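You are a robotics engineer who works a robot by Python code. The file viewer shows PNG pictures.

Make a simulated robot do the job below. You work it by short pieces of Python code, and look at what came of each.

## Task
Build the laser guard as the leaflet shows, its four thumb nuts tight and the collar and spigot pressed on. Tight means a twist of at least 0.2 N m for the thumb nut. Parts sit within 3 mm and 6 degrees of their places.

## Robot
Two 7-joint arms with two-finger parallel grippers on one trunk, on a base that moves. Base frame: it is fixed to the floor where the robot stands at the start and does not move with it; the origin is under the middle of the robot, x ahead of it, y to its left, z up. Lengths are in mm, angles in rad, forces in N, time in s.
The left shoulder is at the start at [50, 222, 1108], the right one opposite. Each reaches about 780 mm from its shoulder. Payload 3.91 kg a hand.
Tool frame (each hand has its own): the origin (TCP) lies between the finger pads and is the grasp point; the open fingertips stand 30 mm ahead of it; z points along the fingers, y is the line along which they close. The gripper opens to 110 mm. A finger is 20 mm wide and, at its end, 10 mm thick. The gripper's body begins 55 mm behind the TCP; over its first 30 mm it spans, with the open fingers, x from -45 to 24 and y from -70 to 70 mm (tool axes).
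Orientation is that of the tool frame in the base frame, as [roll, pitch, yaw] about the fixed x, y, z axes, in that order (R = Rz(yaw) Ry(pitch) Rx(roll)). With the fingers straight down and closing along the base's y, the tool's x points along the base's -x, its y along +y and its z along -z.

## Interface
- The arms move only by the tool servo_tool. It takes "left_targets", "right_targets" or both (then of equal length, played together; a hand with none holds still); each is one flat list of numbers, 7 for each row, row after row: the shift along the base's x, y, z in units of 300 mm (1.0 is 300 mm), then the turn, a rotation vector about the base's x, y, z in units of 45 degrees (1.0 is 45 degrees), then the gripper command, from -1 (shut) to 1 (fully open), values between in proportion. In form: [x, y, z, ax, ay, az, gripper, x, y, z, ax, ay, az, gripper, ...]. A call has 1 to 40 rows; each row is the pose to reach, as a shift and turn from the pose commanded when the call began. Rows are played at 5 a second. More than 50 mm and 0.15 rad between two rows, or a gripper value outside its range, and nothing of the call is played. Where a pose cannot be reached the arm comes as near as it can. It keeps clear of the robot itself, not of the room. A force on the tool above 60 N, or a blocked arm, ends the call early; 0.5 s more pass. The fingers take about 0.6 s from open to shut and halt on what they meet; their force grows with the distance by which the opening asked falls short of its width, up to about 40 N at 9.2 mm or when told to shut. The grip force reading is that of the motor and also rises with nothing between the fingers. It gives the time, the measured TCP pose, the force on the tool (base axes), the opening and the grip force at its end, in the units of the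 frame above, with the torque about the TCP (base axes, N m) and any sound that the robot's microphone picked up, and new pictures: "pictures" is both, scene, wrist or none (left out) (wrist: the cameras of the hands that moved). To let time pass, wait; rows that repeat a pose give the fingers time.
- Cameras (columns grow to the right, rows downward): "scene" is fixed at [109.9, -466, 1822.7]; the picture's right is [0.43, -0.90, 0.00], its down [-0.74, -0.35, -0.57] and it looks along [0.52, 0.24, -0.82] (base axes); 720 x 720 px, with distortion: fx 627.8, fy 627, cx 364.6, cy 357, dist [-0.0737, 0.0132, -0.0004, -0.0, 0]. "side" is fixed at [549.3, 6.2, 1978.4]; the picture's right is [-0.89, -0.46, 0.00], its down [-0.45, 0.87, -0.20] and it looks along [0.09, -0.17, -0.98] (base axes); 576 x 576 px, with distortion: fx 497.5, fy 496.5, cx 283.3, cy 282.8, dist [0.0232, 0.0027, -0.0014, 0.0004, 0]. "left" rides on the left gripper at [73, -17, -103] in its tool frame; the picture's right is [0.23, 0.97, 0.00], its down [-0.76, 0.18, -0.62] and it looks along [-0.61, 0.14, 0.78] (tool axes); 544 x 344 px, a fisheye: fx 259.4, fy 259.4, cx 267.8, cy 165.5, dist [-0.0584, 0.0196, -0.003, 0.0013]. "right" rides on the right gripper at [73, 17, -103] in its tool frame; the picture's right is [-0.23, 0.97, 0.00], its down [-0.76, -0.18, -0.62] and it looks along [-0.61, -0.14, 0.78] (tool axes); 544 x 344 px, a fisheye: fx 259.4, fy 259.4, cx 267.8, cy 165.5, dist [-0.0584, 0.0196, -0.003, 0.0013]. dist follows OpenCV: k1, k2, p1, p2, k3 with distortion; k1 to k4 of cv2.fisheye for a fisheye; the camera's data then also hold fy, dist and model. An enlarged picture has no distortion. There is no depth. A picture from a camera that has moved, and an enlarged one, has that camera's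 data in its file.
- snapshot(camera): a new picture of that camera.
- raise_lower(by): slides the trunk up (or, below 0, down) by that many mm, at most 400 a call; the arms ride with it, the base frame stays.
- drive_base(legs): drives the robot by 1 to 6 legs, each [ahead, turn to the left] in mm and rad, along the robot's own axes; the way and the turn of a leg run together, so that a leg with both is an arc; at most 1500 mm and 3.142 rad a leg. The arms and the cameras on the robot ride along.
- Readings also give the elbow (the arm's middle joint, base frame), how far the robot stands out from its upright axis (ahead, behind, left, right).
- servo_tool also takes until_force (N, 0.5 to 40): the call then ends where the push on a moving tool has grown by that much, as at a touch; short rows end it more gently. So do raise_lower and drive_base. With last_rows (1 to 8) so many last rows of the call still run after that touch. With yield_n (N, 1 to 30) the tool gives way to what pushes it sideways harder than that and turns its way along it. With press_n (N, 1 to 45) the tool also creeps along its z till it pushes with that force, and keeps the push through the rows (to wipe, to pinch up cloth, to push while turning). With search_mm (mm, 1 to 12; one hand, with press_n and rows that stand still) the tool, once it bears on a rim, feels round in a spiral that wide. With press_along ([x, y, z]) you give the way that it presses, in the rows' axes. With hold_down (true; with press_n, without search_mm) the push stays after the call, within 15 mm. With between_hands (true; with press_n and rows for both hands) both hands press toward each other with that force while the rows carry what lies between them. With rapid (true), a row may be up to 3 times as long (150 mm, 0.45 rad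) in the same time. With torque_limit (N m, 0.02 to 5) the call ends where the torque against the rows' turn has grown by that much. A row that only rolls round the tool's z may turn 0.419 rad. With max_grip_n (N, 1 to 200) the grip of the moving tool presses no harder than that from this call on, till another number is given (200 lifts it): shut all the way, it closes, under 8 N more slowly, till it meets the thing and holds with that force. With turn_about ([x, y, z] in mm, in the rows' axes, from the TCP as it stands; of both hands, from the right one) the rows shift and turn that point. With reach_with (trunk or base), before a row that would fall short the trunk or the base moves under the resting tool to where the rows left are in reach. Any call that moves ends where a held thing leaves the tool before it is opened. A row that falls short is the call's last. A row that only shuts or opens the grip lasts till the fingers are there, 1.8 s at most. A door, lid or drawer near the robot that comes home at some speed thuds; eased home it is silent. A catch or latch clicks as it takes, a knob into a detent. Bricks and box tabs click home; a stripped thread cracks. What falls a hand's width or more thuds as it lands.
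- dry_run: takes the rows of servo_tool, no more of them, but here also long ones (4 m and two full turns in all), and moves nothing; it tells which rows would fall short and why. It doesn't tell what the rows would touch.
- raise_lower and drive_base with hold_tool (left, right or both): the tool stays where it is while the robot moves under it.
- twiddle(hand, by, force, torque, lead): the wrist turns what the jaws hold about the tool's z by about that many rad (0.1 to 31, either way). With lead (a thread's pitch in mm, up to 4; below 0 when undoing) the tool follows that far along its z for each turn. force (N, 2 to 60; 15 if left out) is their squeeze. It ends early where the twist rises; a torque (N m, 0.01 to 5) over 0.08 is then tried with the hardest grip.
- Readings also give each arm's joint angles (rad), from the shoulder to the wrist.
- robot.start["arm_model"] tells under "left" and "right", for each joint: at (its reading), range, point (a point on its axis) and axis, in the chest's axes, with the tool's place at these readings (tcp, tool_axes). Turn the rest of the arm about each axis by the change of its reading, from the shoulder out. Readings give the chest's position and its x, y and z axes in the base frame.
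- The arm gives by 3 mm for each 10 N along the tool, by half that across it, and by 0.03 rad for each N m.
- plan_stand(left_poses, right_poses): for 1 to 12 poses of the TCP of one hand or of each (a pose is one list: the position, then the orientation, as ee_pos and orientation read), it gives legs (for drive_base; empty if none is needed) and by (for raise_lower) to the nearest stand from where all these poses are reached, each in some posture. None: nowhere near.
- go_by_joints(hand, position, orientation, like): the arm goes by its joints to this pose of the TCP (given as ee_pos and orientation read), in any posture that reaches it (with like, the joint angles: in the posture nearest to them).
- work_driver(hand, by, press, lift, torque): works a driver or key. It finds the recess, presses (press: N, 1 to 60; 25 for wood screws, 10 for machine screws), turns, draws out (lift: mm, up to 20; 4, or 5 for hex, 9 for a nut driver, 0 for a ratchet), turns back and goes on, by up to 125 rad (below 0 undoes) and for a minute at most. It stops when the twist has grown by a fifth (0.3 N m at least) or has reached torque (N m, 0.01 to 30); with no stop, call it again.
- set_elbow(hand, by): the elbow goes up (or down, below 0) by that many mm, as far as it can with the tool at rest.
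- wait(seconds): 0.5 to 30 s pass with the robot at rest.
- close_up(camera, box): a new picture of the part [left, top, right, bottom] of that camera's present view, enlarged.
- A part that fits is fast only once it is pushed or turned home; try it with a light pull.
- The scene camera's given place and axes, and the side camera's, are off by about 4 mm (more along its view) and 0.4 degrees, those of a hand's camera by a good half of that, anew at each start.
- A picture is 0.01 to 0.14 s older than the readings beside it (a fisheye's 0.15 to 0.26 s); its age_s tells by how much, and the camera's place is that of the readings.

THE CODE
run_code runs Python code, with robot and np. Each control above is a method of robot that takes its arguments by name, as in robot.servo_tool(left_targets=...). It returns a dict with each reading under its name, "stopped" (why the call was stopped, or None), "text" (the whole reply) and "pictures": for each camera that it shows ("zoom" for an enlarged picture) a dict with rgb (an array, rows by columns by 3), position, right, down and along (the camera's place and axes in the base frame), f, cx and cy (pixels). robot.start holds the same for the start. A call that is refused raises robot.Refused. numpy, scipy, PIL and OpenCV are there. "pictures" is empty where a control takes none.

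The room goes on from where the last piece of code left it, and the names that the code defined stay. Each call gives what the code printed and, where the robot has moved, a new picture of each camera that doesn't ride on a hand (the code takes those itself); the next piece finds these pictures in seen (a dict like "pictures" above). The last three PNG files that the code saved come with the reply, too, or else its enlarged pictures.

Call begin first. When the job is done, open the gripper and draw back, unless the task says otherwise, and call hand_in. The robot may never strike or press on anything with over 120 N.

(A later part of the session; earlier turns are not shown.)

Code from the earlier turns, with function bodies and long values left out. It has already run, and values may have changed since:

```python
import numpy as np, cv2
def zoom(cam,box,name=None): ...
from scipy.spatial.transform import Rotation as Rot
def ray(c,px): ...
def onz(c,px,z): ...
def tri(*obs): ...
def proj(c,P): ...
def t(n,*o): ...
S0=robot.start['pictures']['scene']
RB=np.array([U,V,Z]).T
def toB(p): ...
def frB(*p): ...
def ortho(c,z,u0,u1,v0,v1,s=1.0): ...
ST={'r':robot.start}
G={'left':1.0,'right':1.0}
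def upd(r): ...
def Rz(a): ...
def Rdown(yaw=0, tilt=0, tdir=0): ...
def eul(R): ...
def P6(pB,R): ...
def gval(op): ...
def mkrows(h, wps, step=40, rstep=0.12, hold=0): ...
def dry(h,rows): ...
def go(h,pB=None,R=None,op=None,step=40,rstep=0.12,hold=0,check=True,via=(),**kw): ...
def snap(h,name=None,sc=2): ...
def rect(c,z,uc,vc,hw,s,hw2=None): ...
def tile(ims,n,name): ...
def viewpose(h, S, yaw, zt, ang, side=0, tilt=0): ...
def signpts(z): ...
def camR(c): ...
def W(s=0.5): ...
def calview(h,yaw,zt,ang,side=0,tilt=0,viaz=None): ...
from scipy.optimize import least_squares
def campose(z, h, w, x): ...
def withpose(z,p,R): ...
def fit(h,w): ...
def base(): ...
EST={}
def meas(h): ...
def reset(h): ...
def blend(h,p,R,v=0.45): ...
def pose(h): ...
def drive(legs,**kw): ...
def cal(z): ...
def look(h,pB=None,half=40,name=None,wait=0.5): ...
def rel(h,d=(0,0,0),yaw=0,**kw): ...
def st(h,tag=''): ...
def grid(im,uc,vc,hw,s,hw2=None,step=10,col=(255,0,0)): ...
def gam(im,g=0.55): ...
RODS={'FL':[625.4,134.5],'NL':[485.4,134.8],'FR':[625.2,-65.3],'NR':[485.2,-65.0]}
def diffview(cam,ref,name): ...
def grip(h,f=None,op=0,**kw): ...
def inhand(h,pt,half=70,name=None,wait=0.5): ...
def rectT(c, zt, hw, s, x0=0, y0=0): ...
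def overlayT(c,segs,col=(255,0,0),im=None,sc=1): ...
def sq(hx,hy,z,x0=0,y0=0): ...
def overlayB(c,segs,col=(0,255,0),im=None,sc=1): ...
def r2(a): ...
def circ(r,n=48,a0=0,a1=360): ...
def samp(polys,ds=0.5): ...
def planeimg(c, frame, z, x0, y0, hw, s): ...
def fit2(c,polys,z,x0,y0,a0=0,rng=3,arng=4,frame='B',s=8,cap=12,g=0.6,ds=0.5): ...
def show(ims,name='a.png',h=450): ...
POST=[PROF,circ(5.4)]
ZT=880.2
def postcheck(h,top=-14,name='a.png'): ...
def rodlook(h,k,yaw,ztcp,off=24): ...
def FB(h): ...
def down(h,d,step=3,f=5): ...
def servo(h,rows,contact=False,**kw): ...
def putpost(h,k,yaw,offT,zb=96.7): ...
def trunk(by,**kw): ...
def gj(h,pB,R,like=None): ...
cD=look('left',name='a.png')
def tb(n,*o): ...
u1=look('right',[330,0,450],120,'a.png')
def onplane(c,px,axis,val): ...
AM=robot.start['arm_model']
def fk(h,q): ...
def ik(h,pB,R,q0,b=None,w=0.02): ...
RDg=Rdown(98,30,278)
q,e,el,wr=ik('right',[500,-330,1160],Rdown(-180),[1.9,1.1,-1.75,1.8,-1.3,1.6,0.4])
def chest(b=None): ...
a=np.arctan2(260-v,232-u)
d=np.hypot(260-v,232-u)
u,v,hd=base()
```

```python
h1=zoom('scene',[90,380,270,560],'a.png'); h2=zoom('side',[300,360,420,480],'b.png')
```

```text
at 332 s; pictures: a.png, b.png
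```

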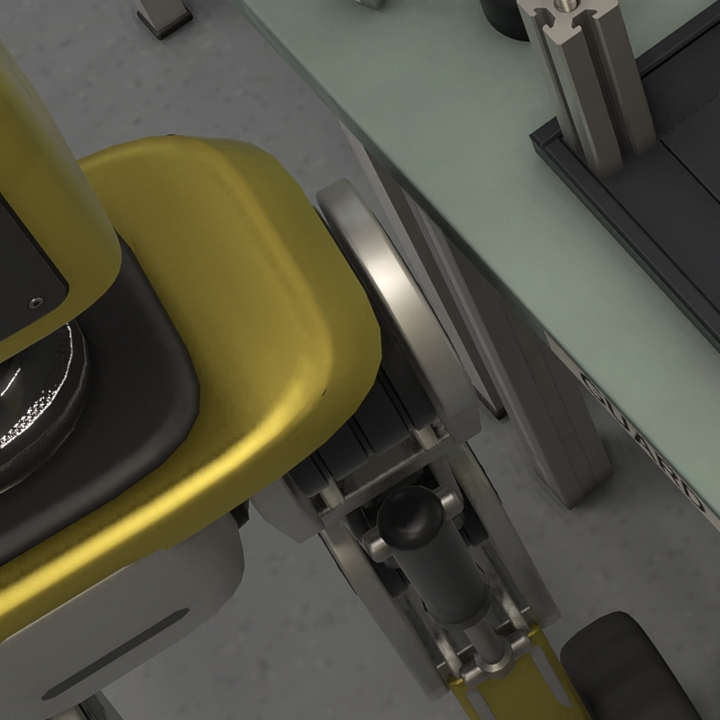

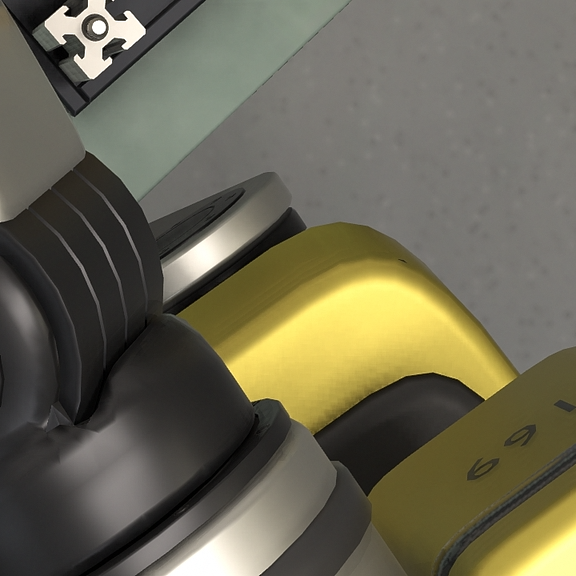

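```python
a=tb('hip rear',(h1,(480,420)),(h2,(275,173)))
a2=tb('pelvis rear',(h1,(323,393)),(h2,(403,260)))
print('edge',toB(onz(h2,(250,100),ZT)),toB(onz(h1,(500,282),ZT)),toB(onz(h1,(250,15),ZT)))
for zz in (800,850,900): print('hip front',toB(onz(h1,(345,178),zz)))
for b in [(205,260,-35,1220),(205,260,-45,1220),(205,209,-45,1220),(205,300,-45,1220),(195,300,-55,1220)]:
    for pz in ([935,410,976],[935,440,1100]):
        q,e,el,wr=ik('left',pz,RDg,[2,1,-1.8,1,-1.3,1.3,-1.3],b); print(b,np.round(q,2).tolist(),round(e,2),el,wr)
```

```text
hip rear [374.  102.8 820.2] [1.76, 1.76]
pelvis rear [324.8  96.9 935.3] [2.22, 2.22]
edge [413.6  94.6 880.2] [409.1 120.1 880.2] [403.6 310.2 880.2]
hip front [398.2 259.2 800. ]
hip front [392.2 227.4 850. ]
hip front [386.1 195.6 900. ]
(205, 260, -35, 1220) [1.46, 1.12, -1.76, 0.73, -0.86, 1.21, -1.38] 0.0 [ 641.9  541.7 1200.6] [ 921.8  504.1 1140.5]
(205, 260, -35, 1220) [1.79, 1.17, -1.78, 0.71, -1.01, 1.49, -1.29] 0.0 [ 634.5  555.3 1245.5] [ 921.8  534.1 1264.5]
(205, 260, -45, 1220) [1.61, 1.43, -1.96, 0.9, -0.8, 1.15, -1.4] 0.0 [ 646.   546.6 1214.5] [ 921.8  504.1 1140.5]
(205, 260, -45, 1220) [1.96, 1.49, -1.83, 0.87, -1.13, 1.53, -1.25] 0.0 [ 636.2  560.3 1231.9] [ 921.8  534.1 1264.5]
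(205, 209, -45, 1220) [1.57, 1.46, -1.97, 0.77, -0.73, 1.24, -1.54] 0.0 [ 642.2  501.1 1212.3] [ 921.8  504.1 1140.5]
(205, 209, -45, 1220) [1.97, 1.49, -1.82, 0.7, -1.14, 1.61, -1.41] 0.0 [ 636.   509.5 1232.4] [ 921.8  534.1 1264.5]
(205, 300, -45, 1220) [1.61, 1.39, -1.95, 0.97, -0.84, 1.1, -1.29] 0.0 [ 652.5  576.5 1215.1] [ 921.8  504.1 1140.5]
(205, 300, -45, 1220) [1.95, 1.46, -1.84, 0.96, -1.12, 1.46, -1.15] 0.0 [ 640.9  593.5 1234.2] [ 921.8  534.1 1264.5]
(195, 300, -55, 1220) [1.82, 1.65, -2.1, 0.98, -0.9, 1.15, -1.33] 0.0 [ 647.1  561.4 1208.3] [ 921.8  504.1 1140.5]
(195, 300, -55, 1220) [2.01, 1.7, -1.71, 0.95, -1.3, 1.59, -1.18] 0.0 [ 640.7  570.  1209.6] [ 921.8  534.1 1264.5]
at 332 s; pictures: none, as the robot has not moved
```

```python
r=drive([[-100,0]])
if not r['stopped']: r=drive([[0,np.radians(13)],[130,0]])
u,v,hd=base()
if not r['stopped']: r=drive([[0,np.radians(-45)-hd]])
st('left'); st('right')
```

```text
base [211.8 108.8] hd 82.9 chest z 1229.2 out [386.0, 293.0, 577.0, 584.0]
base [197.5 239.9] hd 96.2 chest z 1228.7 out [386.0, 293.0, 577.0, 584.0]
base [197.5 239.9] hd 96.2 chest z 1228.7 out [386.0, 293.0, 577.0, 584.0]
base [197.4 240.2] hd -44.0 chest z 1228.7 out [385.0, 293.0, 577.0, 584.0]
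 left p [ 659.8  267.7 1164.6] m [ 659.8  267.7 1164.6] yaw 56.6 lean -0.1 -0.1 F [ 0.5 -0.5  0.6] T [-0.02, -0.01, 0.0] op 109.9 gf 0.0 q6,7 [1.87, -0.64]
 right p [ 142.4 -205.1 1149.1] m [ 142.4 -205.1 1149.1] yaw 136.1 lean -0.1 -0.3 F [-0.2 -0.6  0.1] T [-0.02, 0.0, 0.02] op 109.4 gf 0.0 q6,7 [1.87, 0.7]
at 343 s; pictures: scene, side
```

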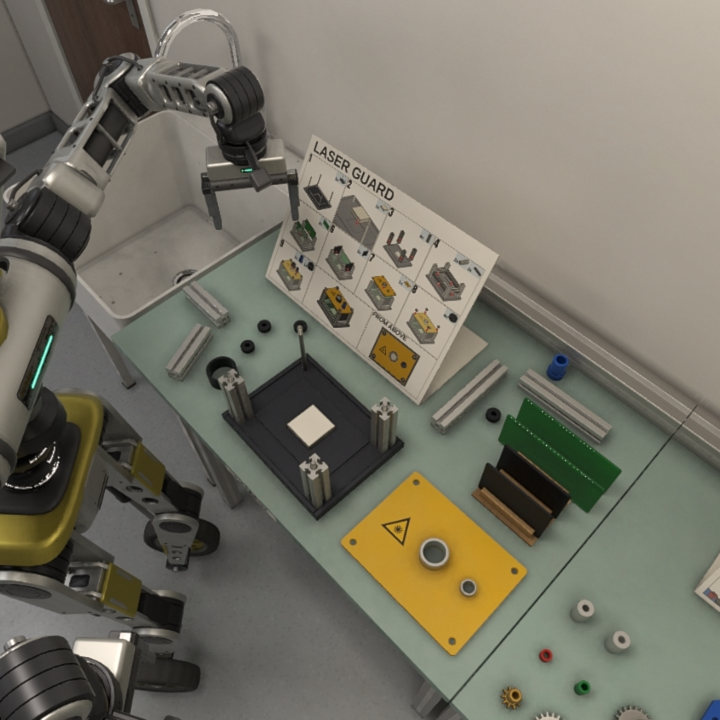

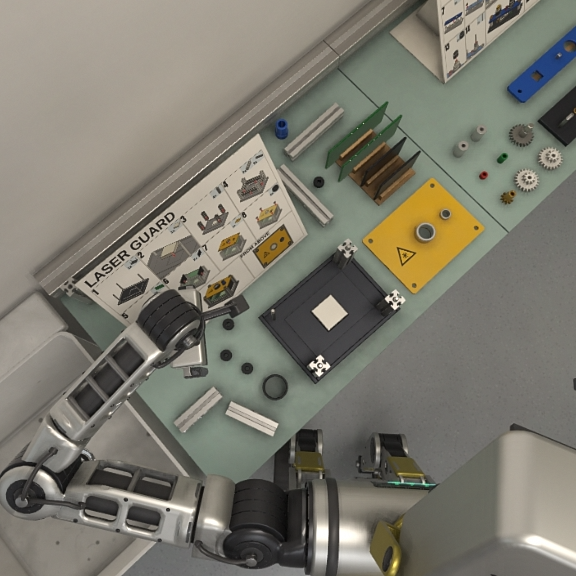

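```python
go('left',[700,450,1160],RDg,op=52); st('left'); print(toB(ST['r']['left_elbow']))
rows=mkrows('left',[(frB(800,475,1120),RDg,None),(frB(925,475,1075),RDg,None),(frB(930,447.6,1041),RDg,None),(frB(935,410.5,976),RDg,None)],step=20); print(dry('left',rows)['text'])
go('left',[800,475,1120],RDg,step=25); st('left'); print(toB(ST['r']['left_elbow']))
go('left',[915,475,1075],RDg,step=10,until_force=8); st('left'); print(toB(ST['r']['left_elbow']),ST['r']['left_joint angles'])
c=look('left',name='a.png')
b=look('left',[935,410.5,990],50,wait=0)
xd,s_,v=fit2(b,POST,990.2,935,410.5,8,rng=4,arng=4); print(xd,s_); show([b['rgb'],v],'b.png')
```

```text
!!  of 8 rows ['stops so far: 1']
 left p [ 700.5  448.9 1160.2] m [ 700.9  448.  1160.3] yaw 97.8 lean 4.0 -29.8 F [ 0.2  0.3 -0.6] T [0.01, -0.01, 0.04] op 54.2 gf 0.0 q6,7 [1.8, -0.75]
[ 470.7  646.  1167.8]
every row is in reach
  !!  of 5 rows ['stops so far: 1']
 left p [ 800.2  474.5 1120.6] m [ 800.4  473.8 1121.4] yaw 98.1 lean 3.9 -29.6 F [-1.   0.  -0.6] T [-0.03, -0.01, -0.02] op 51.7 gf 0.0 q6,7 [1.64, -1.04]
[ 517.7  632.1 1198.7]
  !!  of 13 rows ['stops so far: 1']
 left p [ 915.5  475.4 1075. ] m [ 916.3  475.9 1074.9] yaw 98.0 lean 4.0 -29.6 F [0.1 0.1 0.3] T [0.01, 0.06, -0.02] op 51.7 gf 0.0 q6,7 [1.51, -1.4]
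[ 612.7  561.5 1229.3] [1.78, 1.546, -1.744, 0.819, -1.08, 1.51, -1.398]
[936.  409.8   7.8] 2.4516201252517615
at 353 s; pictures: scene, side, a.png, b.png
```

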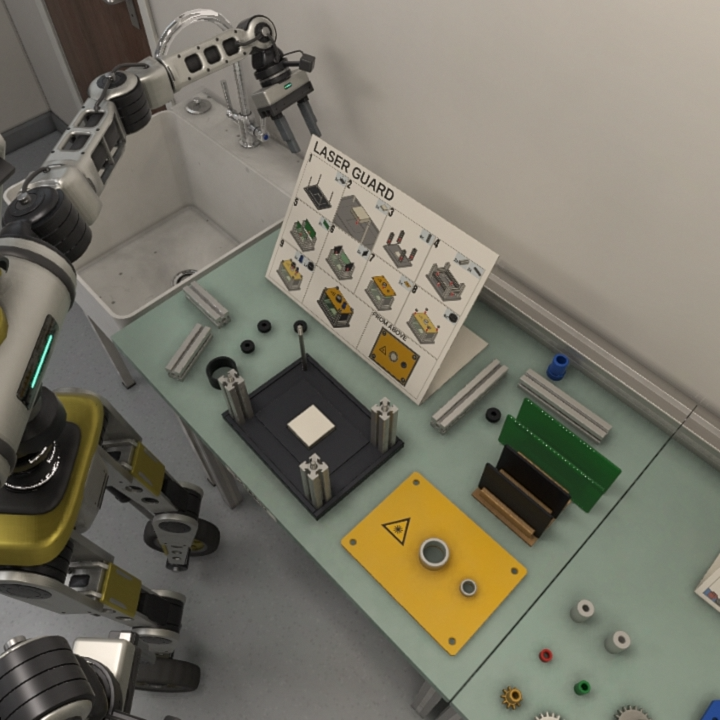

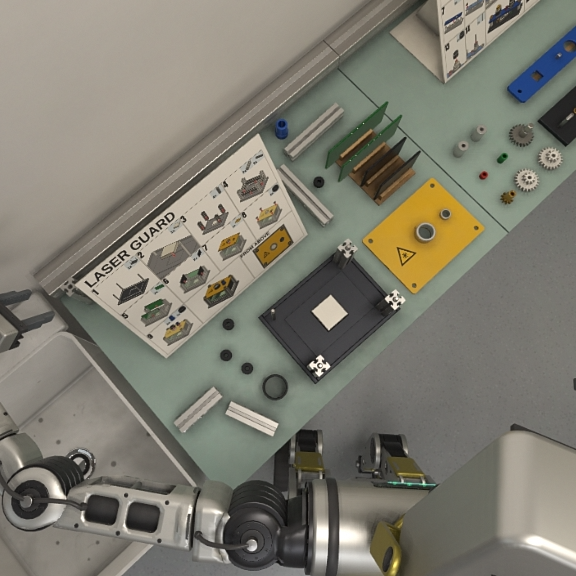

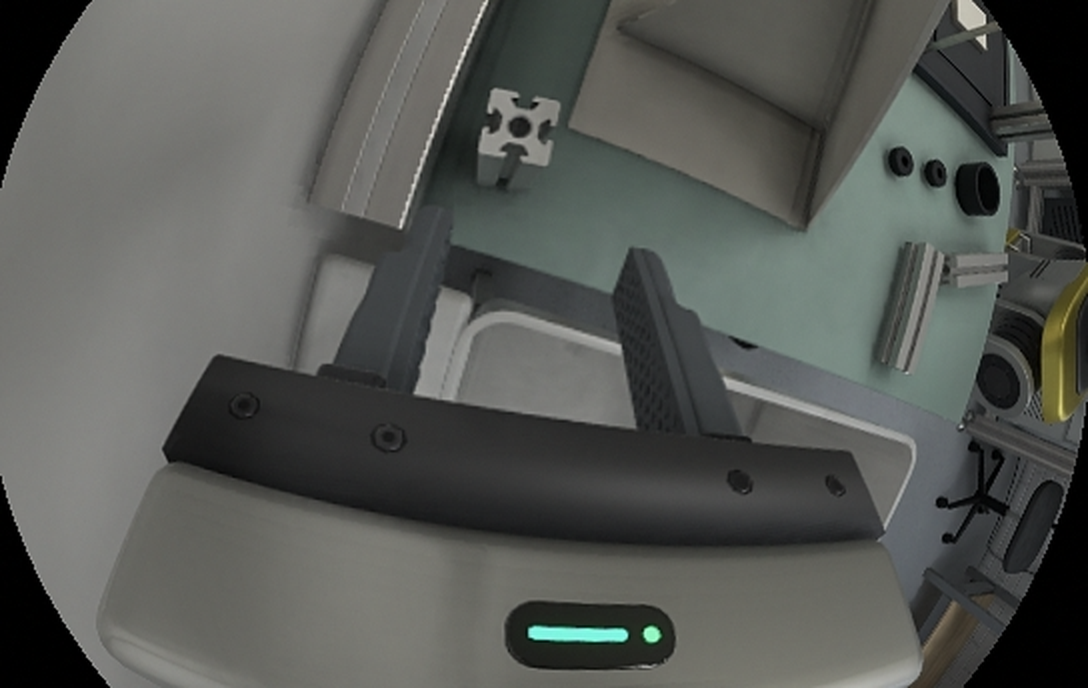

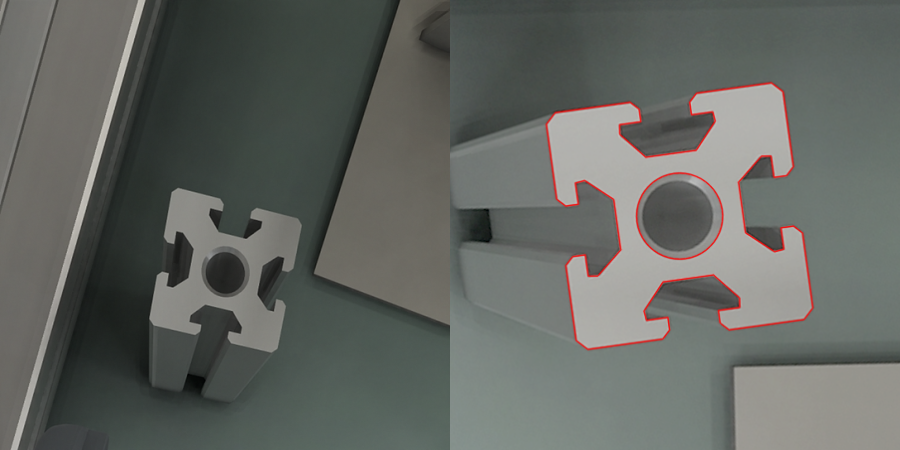

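```python
def servo(h,rows,contact=False,**kw):
    r=upd(robot.servo_tool(**{h+'_targets':[float(x) for row in rows for x in row]},**kw)); G[h]=rows[-1][6]
    extra=[l for l in r['text'].split('\n') if l!=r['stopped'] and not any(l.startswith(k) for k in ('clock','left_','right_','trunk travel','robot x','stands out','chest ','left joints allow','right joints allow','stops so far'))]
    if r['stopped'] or extra: print('  !!',(r['stopped'] or '')[:100],'of %d rows'%len(rows),extra)
    if r['stopped'] or any('out of reach' in l for l in extra) or any(k in kw for k in ('press_n','yield_n','reach_with','turn_about')): reset(h)
    else:
        e=EST[h]; L=np.array(rows[-1]); e['p']=e['p']+L[:3]*300; e['R']=Rot.from_rotvec(L[3:6]*np.pi/4).as_matrix()@e['R']
        e['var']+=0.02+0.0006*np.linalg.norm(L[:3]*300)+0.05*np.linalg.norm(L[3:6])
        if not contact: blend(h,*meas(h))
    return r
def down(h,d,step=3,f=5):
    r=rel(h,[0,0,-d],step=step,until_force=f,contact=True); s=r['stopped']; W(); st(h,'down'); return s
RDg=Rdown(97.8,30,277.8); zt=(RB.T@RDg)[:,2]
gp=np.array([936,409.8,970.])-8*zt
go('left',gp-62*zt,RDg,step=6,until_force=6); st('left')
b=look('left',[936,410,990],55)
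xd,s_,v=fit2(b,POST,990.2,936,410,7.8,rng=3,arng=3); print(xd,s_); show([b['rgb'],v],'b.png')
```

```text
left p [ 931.4  444.5 1030.5] m [ 931.8  444.4 1030.2] yaw 97.8 lean 3.8 -29.7 F [-0.7 -0.5 -0.3] T [0.02, 0.01, -0.04] op 51.7 gf 0.0 q6,7 [1.37, -1.46]
[935.6 410.5   8. ] 2.4942386271641515
at 356 s; pictures: scene, side, b.png
```

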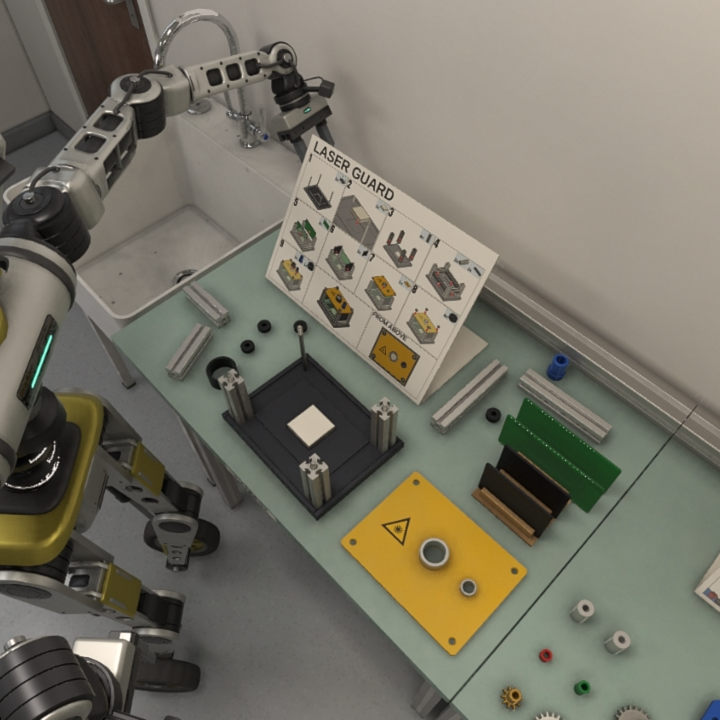

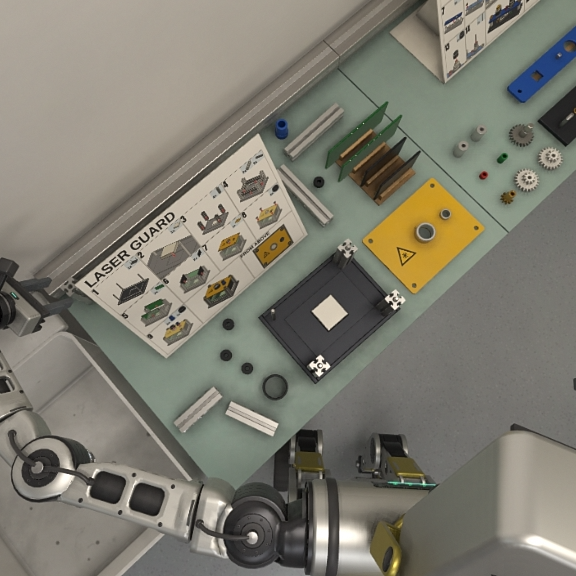

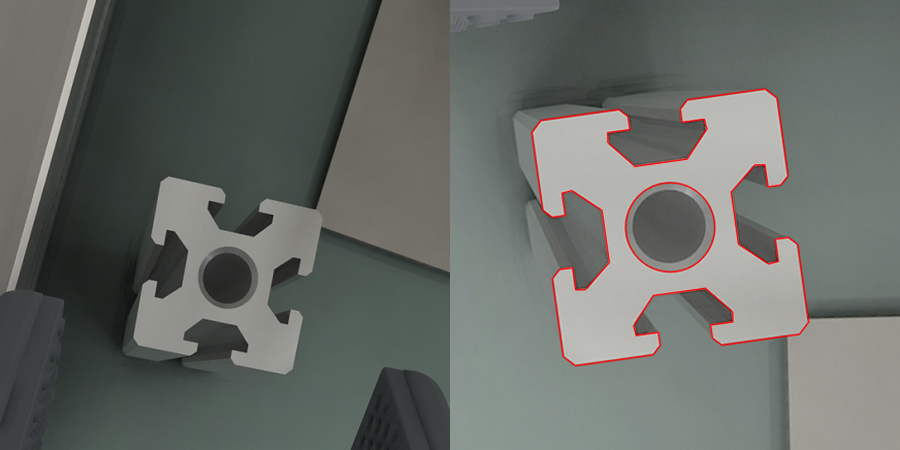

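```python
RDg=Rdown(97.9,30,277.9); zt=(RB.T@RDg)[:,2]
gp=np.array([935.7,410.3,970.])-8*zt
r=go('left',gp,RDg,step=5,until_force=5); st('left'); assert not r['stopped']
grip('left',35); W(); st('left','grip')
rel('left',[0,0,20],step=6); 
go('left',[915,470,1030],RDg,step=12); st('left')
go('left',[690,450,1040],RDg,step=25); st('left')
go('left',[680,385,gp[2]+12],RDg,step=15); W(); st('left')
b=look('left',[680,381,1002],70,wait=0); x,s_,v=fit2(b,POST,1002.2,680.5,381,8,rng=3,arng=3); print(x,s_); show([b['rgb'],v],'b.png')
```

```text
left p [935.  414.1 977.1] m [934.6 413.4 977.5] yaw 97.9 lean 4.0 -29.7 F [-0.3 -1.   0.4] T [0.01, 0.02, -0.05] op 51.7 gf 0.2 q6,7 [1.2, -1.49]
grip left p [935.  414.1 977.1] m [934.8 413.3 977.9] yaw 97.9 lean 4.0 -29.7 F [0.6 0.9 0.4] T [-0.02, 0.01, 0.0] op 29.9 gf 32.8 q6,7 [1.2, -1.49]
 left p [ 915.2  470.1 1030.2] m [ 915.6  470.4 1030.6] yaw 97.9 lean 4.0 -29.7 F [-0.7 -0.6 -1.8] T [-0.02, -0.01, -0.03] op 29.9 gf 33.0 q6,7 [1.37, -1.46]
 left p [ 689.8  450.2 1039.8] m [ 689.6  450.6 1039.6] yaw 97.8 lean 3.8 -29.7 F [-0.4 -0.4 -1.7] T [0.05, 0.02, -0.01] op 29.9 gf 33.1 q6,7 [1.21, -1.04]
 left p [679.9 384.8 989. ] m [679.7 384.4 989.6] yaw 97.9 lean 3.9 -29.7 F [-1.   0.4 -1.5] T [0.01, 0.0, 0.01] op 29.9 gf 32.7 q6,7 [0.94, -0.85]
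[680.9 380.8   7.8] 2.215801189813983
at 368 s; pictures: scene, side, b.png
```

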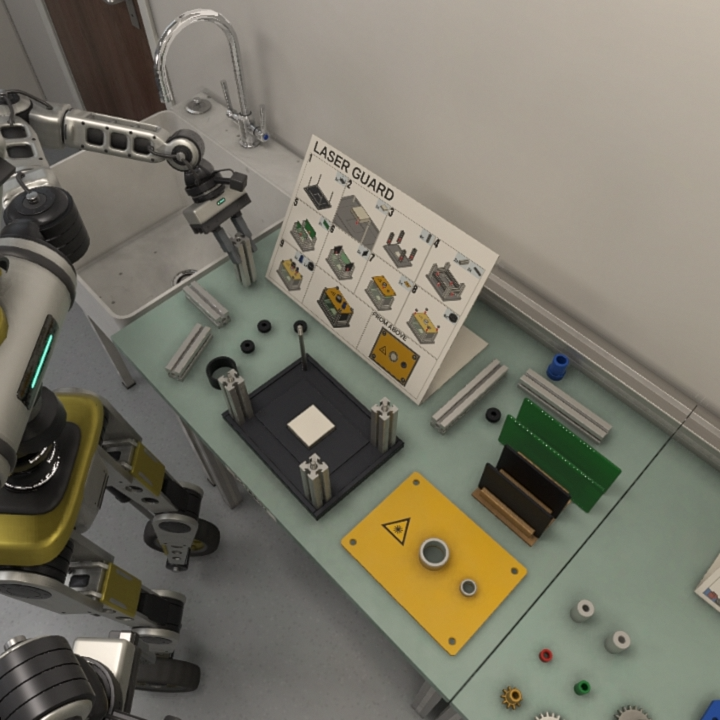

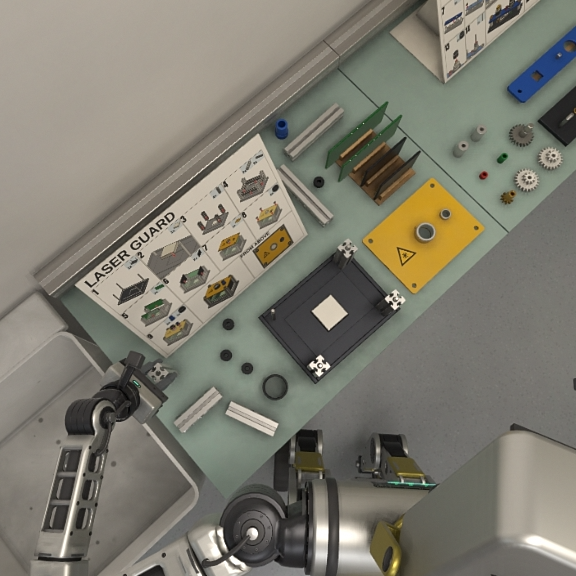

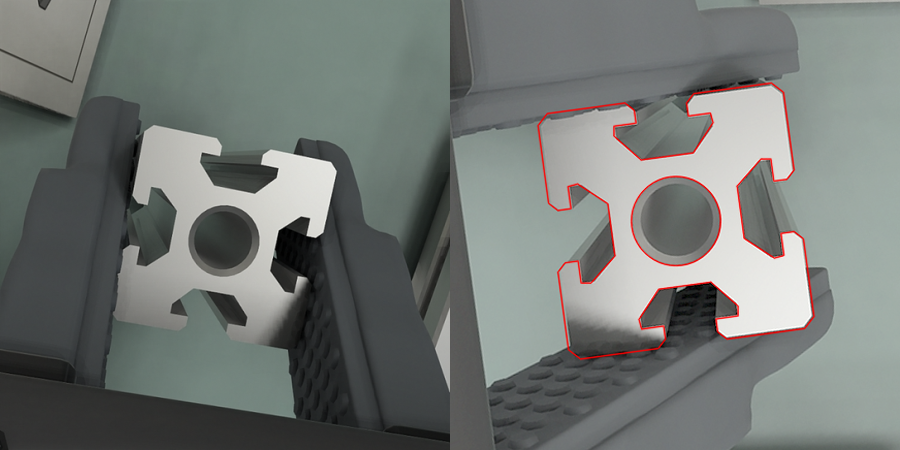

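```python
s=down('left',17,step=1.2,f=4)
assert s
grip('left',op=52); p=toB(pose('left')[0]); go('left',p-70*zt,RDg,step=10)
go('left',[681,381,1070],Rdown(187.8),via=[([676,415,1075],None)]); 
go('left',[681,381,1035],Rdown(187.8),step=15)
b=look('left',[681,381,990],55); st('left')
xb,s_,v2=fit2(b,POST,990.2,681,381,7.8,rng=3,arng=3); print(xb,s_)
assert s_>1.1 and np.linalg.norm(xb[:2]-[681,381])<2.8
go('left',[xb[0],xb[1],976],Rdown(180+xb[2]),step=8,until_force=5); st('left')
grip('left',30); W(); st('left','grip')
rel('left',[0,0,20],step=7); go('left',[630,270,1150],Rdown(180),via=[([678,381,1090],None),([660,350,1150],None)],step=30); st('left')
xin,zin,z2=postcheck('left')
```

```text
!! stopped in row 13 (left hand): the force on the tool changed by as much as was asked; the commanded  of 15 rows []
down left p [679.2 385.2 979.3] m [679.2 385.2 979.3] yaw 97.9 lean 3.9 -29.7 F [0.  0.2 0.8] T [-0.03, 0.01, 0.0] op 29.9 gf 33.0 q6,7 [0.89, -0.86]
 left p [ 681.7  380.8 1033.9] m [ 682.5  381.1 1033.6] yaw -172.2 lean 0.1 0.1 F [ 0.3 -1.  -0.1] T [0.02, -0.01, 0.0] op 51.7 gf 0.1 q6,7 [1.38, 1.23]
[680.1 381.6   7.6] 2.4174931014593115
 left p [680.8 381.8 976.3] m [682.7 382.3 977.1] yaw -172.3 lean -0.0 -0.0 F [ 0.4 -0.1 -0.2] T [0.01, 0.0, 0.01] op 51.7 gf 0.1 q6,7 [1.2, 1.25]
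grip left p [680.8 381.8 976.3] m [682.4 381.8 977. ] yaw -172.3 lean -0.0 -0.0 F [-0.3 -0.2  0.2] T [0.0, 0.02, 0.02] op 30.0 gf 28.3 q6,7 [1.19, 1.25]
 left p [ 630.1  270.4 1150.3] m [ 630.3  271.  1150.9] yaw -179.9 lean 0.0 -0.0 F [-0.4  0.3 -1.8] T [0.02, 0.04, -0.01] op 30.0 gf 28.1 q6,7 [1.98, 1.67]
top in tool [-0.1 -0.2 -0.3] z -12.5 score 1.63
at 388 s; pictures: scene, side, a.png
```

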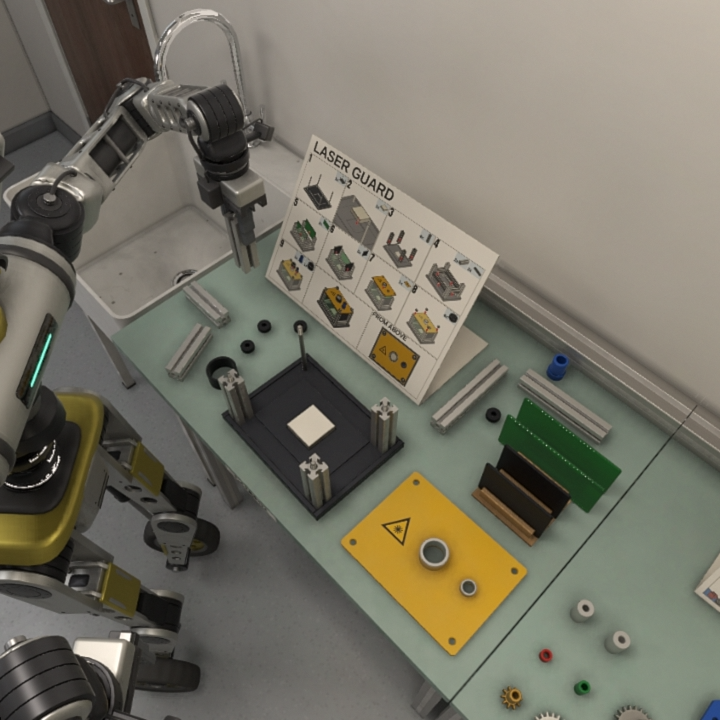

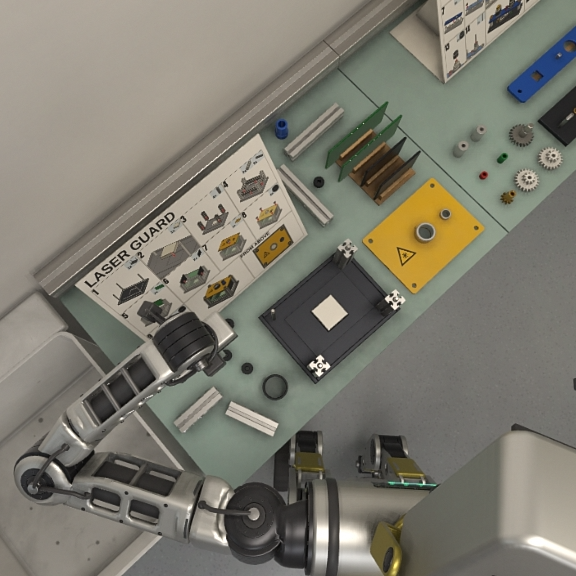

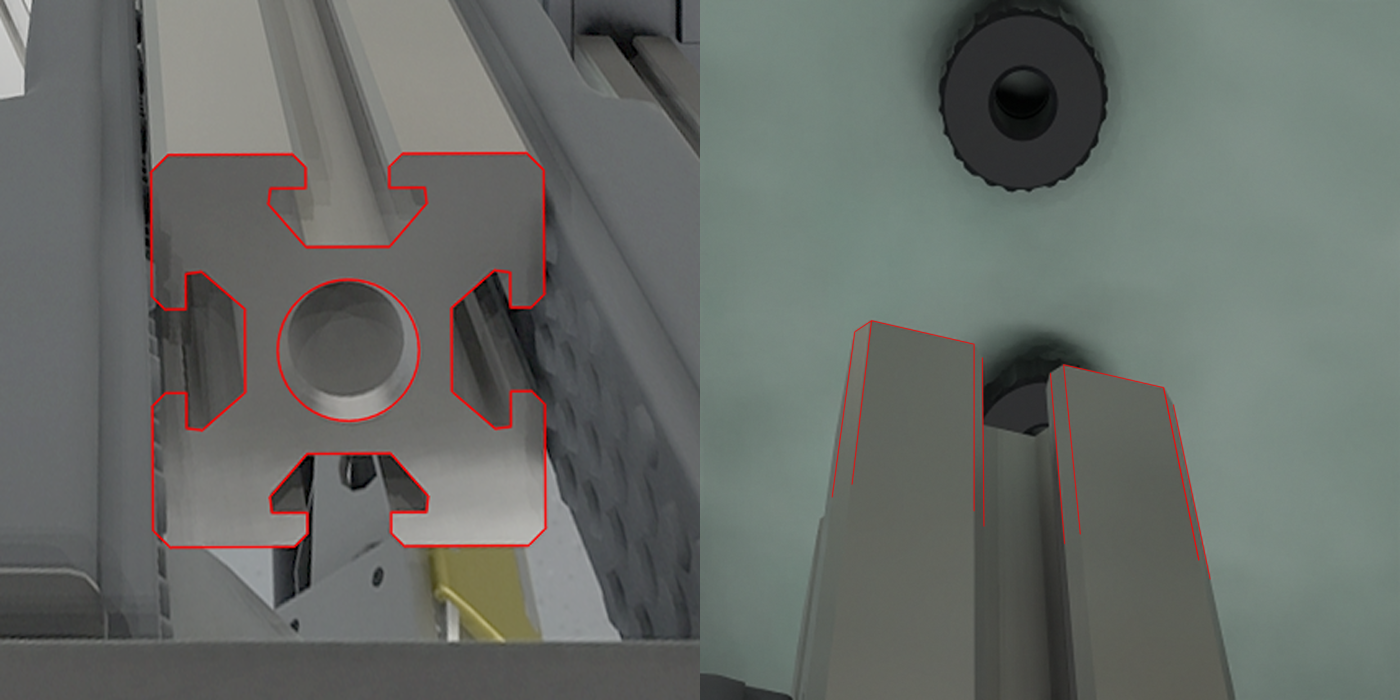

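```python
RODS['FL']=[626,134.3]
rows=mkrows('left',[(frB(602,134,1145),Rdown(179.9),None),(frB(626,134,1120),None,None),(frB(626,134,985),None,None)],step=20); print(dry('left',rows)['text'])
go('left',[602,134,1145],Rdown(179.9),step=30)
putpost('left','FL',179.9,[-0.1,-0.2],97.3)
```

```text
every row is in reach
rod FL [626.  135.3] score 1.11 was [626, 134.3]
 left p [ 626.1  135.1 1120.8] m [ 626.1  135.2 1121.2] yaw 179.9 lean 0.0 0.0 F [-0.1  0.2 -2.6] T [-0.0, 0.01, 0.01] op 30.0 gf 28.2 q6,7 [1.81, 1.84]
down left p [ 626.1  135.1 1102.8] m [ 626.   135.4 1104.7] yaw 179.9 lean 0.0 0.0 F [-0.2 -0.9 -1.5] T [-0.03, 0.01, 0.0] op 30.0 gf 28.5 q6,7 [1.77, 1.84]
down left p [ 626.1  135.1 1002.8] m [ 627.3  133.9 1003. ] yaw 179.9 lean 0.0 0.0 F [-0.2 -0.4 -1.5] T [0.01, 0.02, 0.0] op 30.0 gf 27.8 q6,7 [1.56, 1.82]
  !! stopped in row 14 (left hand): the force on the tool changed by as much as was asked; the commanded  of 14 rows []
down left p [626.1 134.8 992.4] m [626.1 134.8 992.4] yaw 179.7 lean 0.2 0.1 F [-0.1 -0.3  0.5] T [-0.03, -0.01, -0.03] op 30.0 gf 27.9 q6,7 [1.54, 1.82]
 left p [626.2 134.8 991.3] m [626.1 134.8 992.4] yaw 179.8 lean 0.1 0.1 F [-0.1 -0.3  0.5] T [-0.03, -0.01, -0.03] op 30.0 gf 27.9 q6,7 [1.54, 1.82]
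at 405 s; pictures: scene, side, a.png
```

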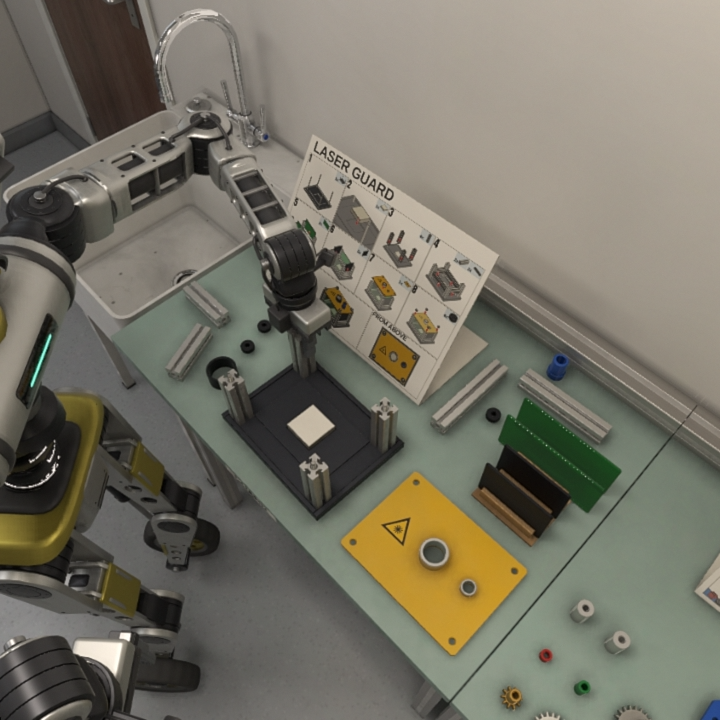

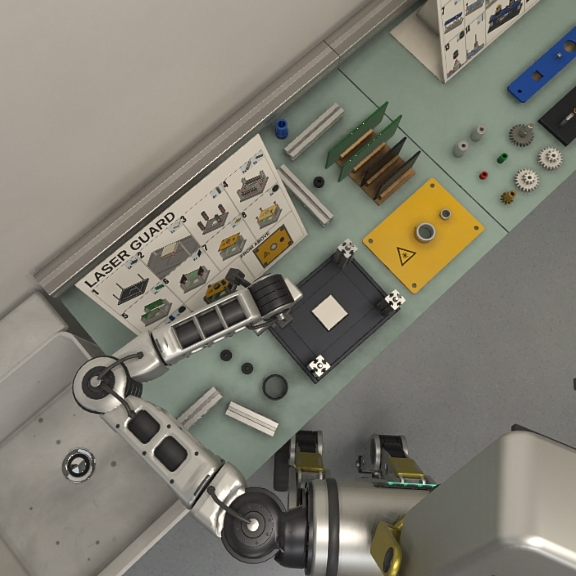

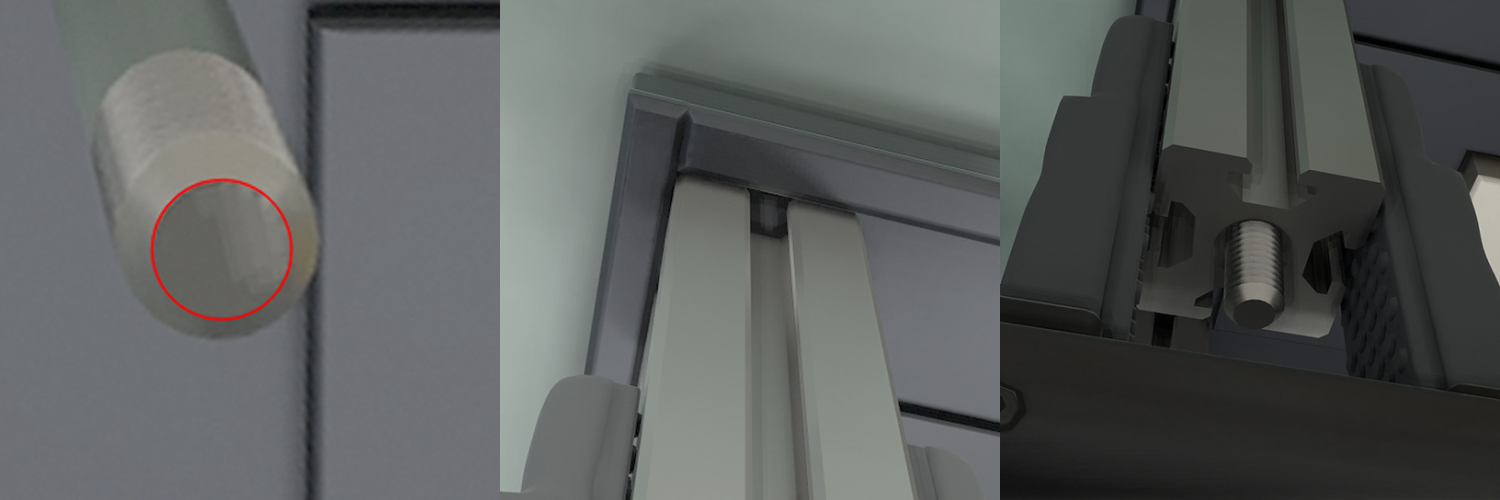

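```python
grip('left',op=55); rel('left',[0,0,30],step=10); rel('left',[0,0,110])
go('left',[650,250,1150],Rdown(110),op=110); st('left')
u,v,hd=base()
r=drive([[0,np.radians(-93)-hd],[195,0]])
u,v,hd=base()
if not r['stopped']: r=drive([[0,-hd]])
st('left'); st('right')
```

```text
left p [ 649.6  249.6 1150.4] m [ 649.1  249.2 1150.9] yaw 110.1 lean -0.0 -0.1 F [-0.5 -0.2  0.4] T [0.01, 0.01, -0.01] op 110.0 gf 0.1 q6,7 [1.91, 0.4]
base [197.4 240.2] hd -44.0 chest z 1229.0 out [417.0, 293.0, 576.0, 584.0]
base [188.9  46.1] hd -92.6 chest z 1229.9 out [416.0, 293.0, 576.0, 584.0]
base [188.9  46.1] hd -92.6 chest z 1229.9 out [416.0, 293.0, 576.0, 584.0]
base [193.6  45.9] hd -0.5 chest z 1229.4 out [416.0, 293.0, 576.0, 584.0]
 left p [ 510.5  361.1 1149.8] m [ 510.5  361.1 1149.8] yaw 153.5 lean -0.2 0.0 F [ 0.6 -0.1  1. ] T [0.01, 0.0, -0.01] op 110.0 gf 0.0 q6,7 [1.91, 0.4]
 right p [ 454.9 -316.4 1150.6] m [ 454.9 -316.4 1150.6] yaw 179.6 lean 0.1 -0.3 F [ 0.3 -0.2  0.4] T [0.0, 0.0, 0.02] op 109.4 gf 0.1 q6,7 [1.88, 0.7]
at 420 s; pictures: scene, side
```

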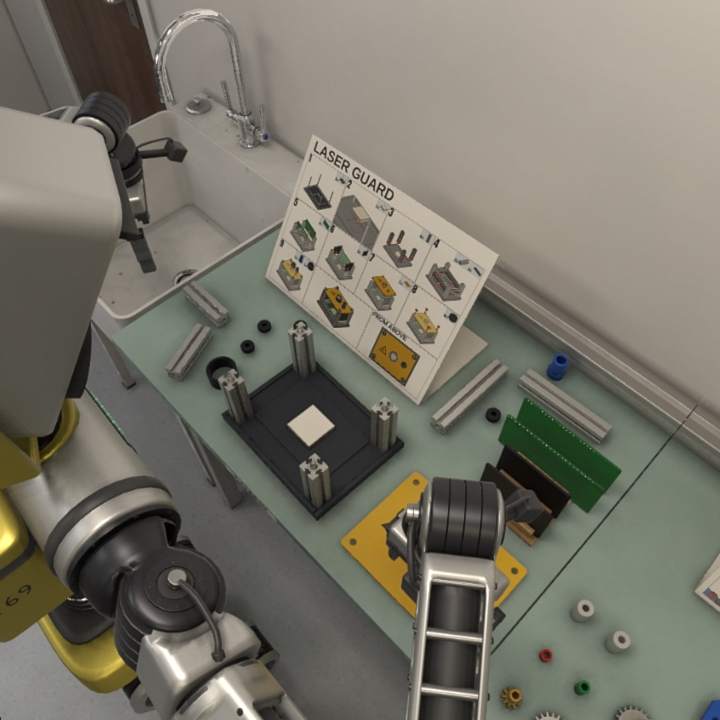

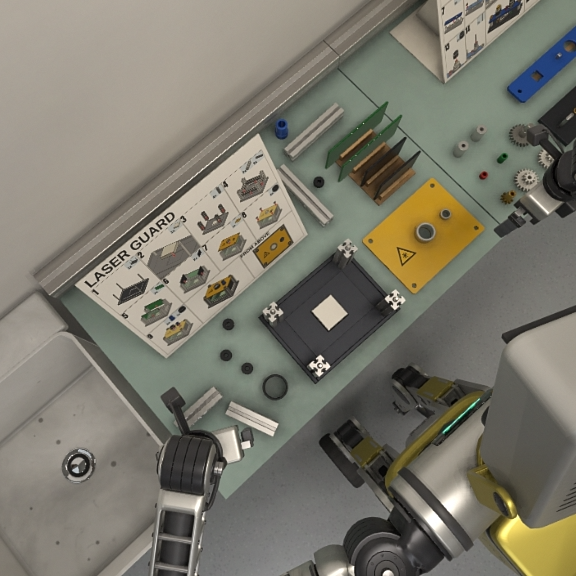

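```python
go('left',[590,360,1080],Rdown(90)); st('left')
r1=look('left',[583,385,910],70)
e1=look('left',[583,330,900],30,wait=0)
go('left',[515,320,1080],Rdown(200)); st('left')
r2_=look('left',[495,312,910],70)
e2=look('left',[547,330,900],30,wait=0)
tile([grid(rect(r1,910.2,583,385,65,6),583,385,65,6),grid(rect(r2_,910.2,495,312,65,6),495,312,65,6)],2,'a.png')
show([e1['rgb'],e2['rgb']],'b.png',544)
```

```text
left p [ 589.9  359.9 1080.5] m [ 589.7  359.8 1080.8] yaw 89.9 lean 0.0 -0.1 F [-0.2 -0.3 -0.5] T [0.02, 0.03, 0.01] op 110.0 gf 0.0 q6,7 [1.76, -0.83]
 left p [ 514.4  319.7 1080. ] m [ 513.7  319.4 1080. ] yaw -160.0 lean -0.0 -0.0 F [-1.2  1.   0.4] T [-0.02, -0.01, 0.0] op 110.0 gf 0.1 q6,7 [1.73, 1.34]
at 427 s; pictures: scene, side, a.png, b.png
```

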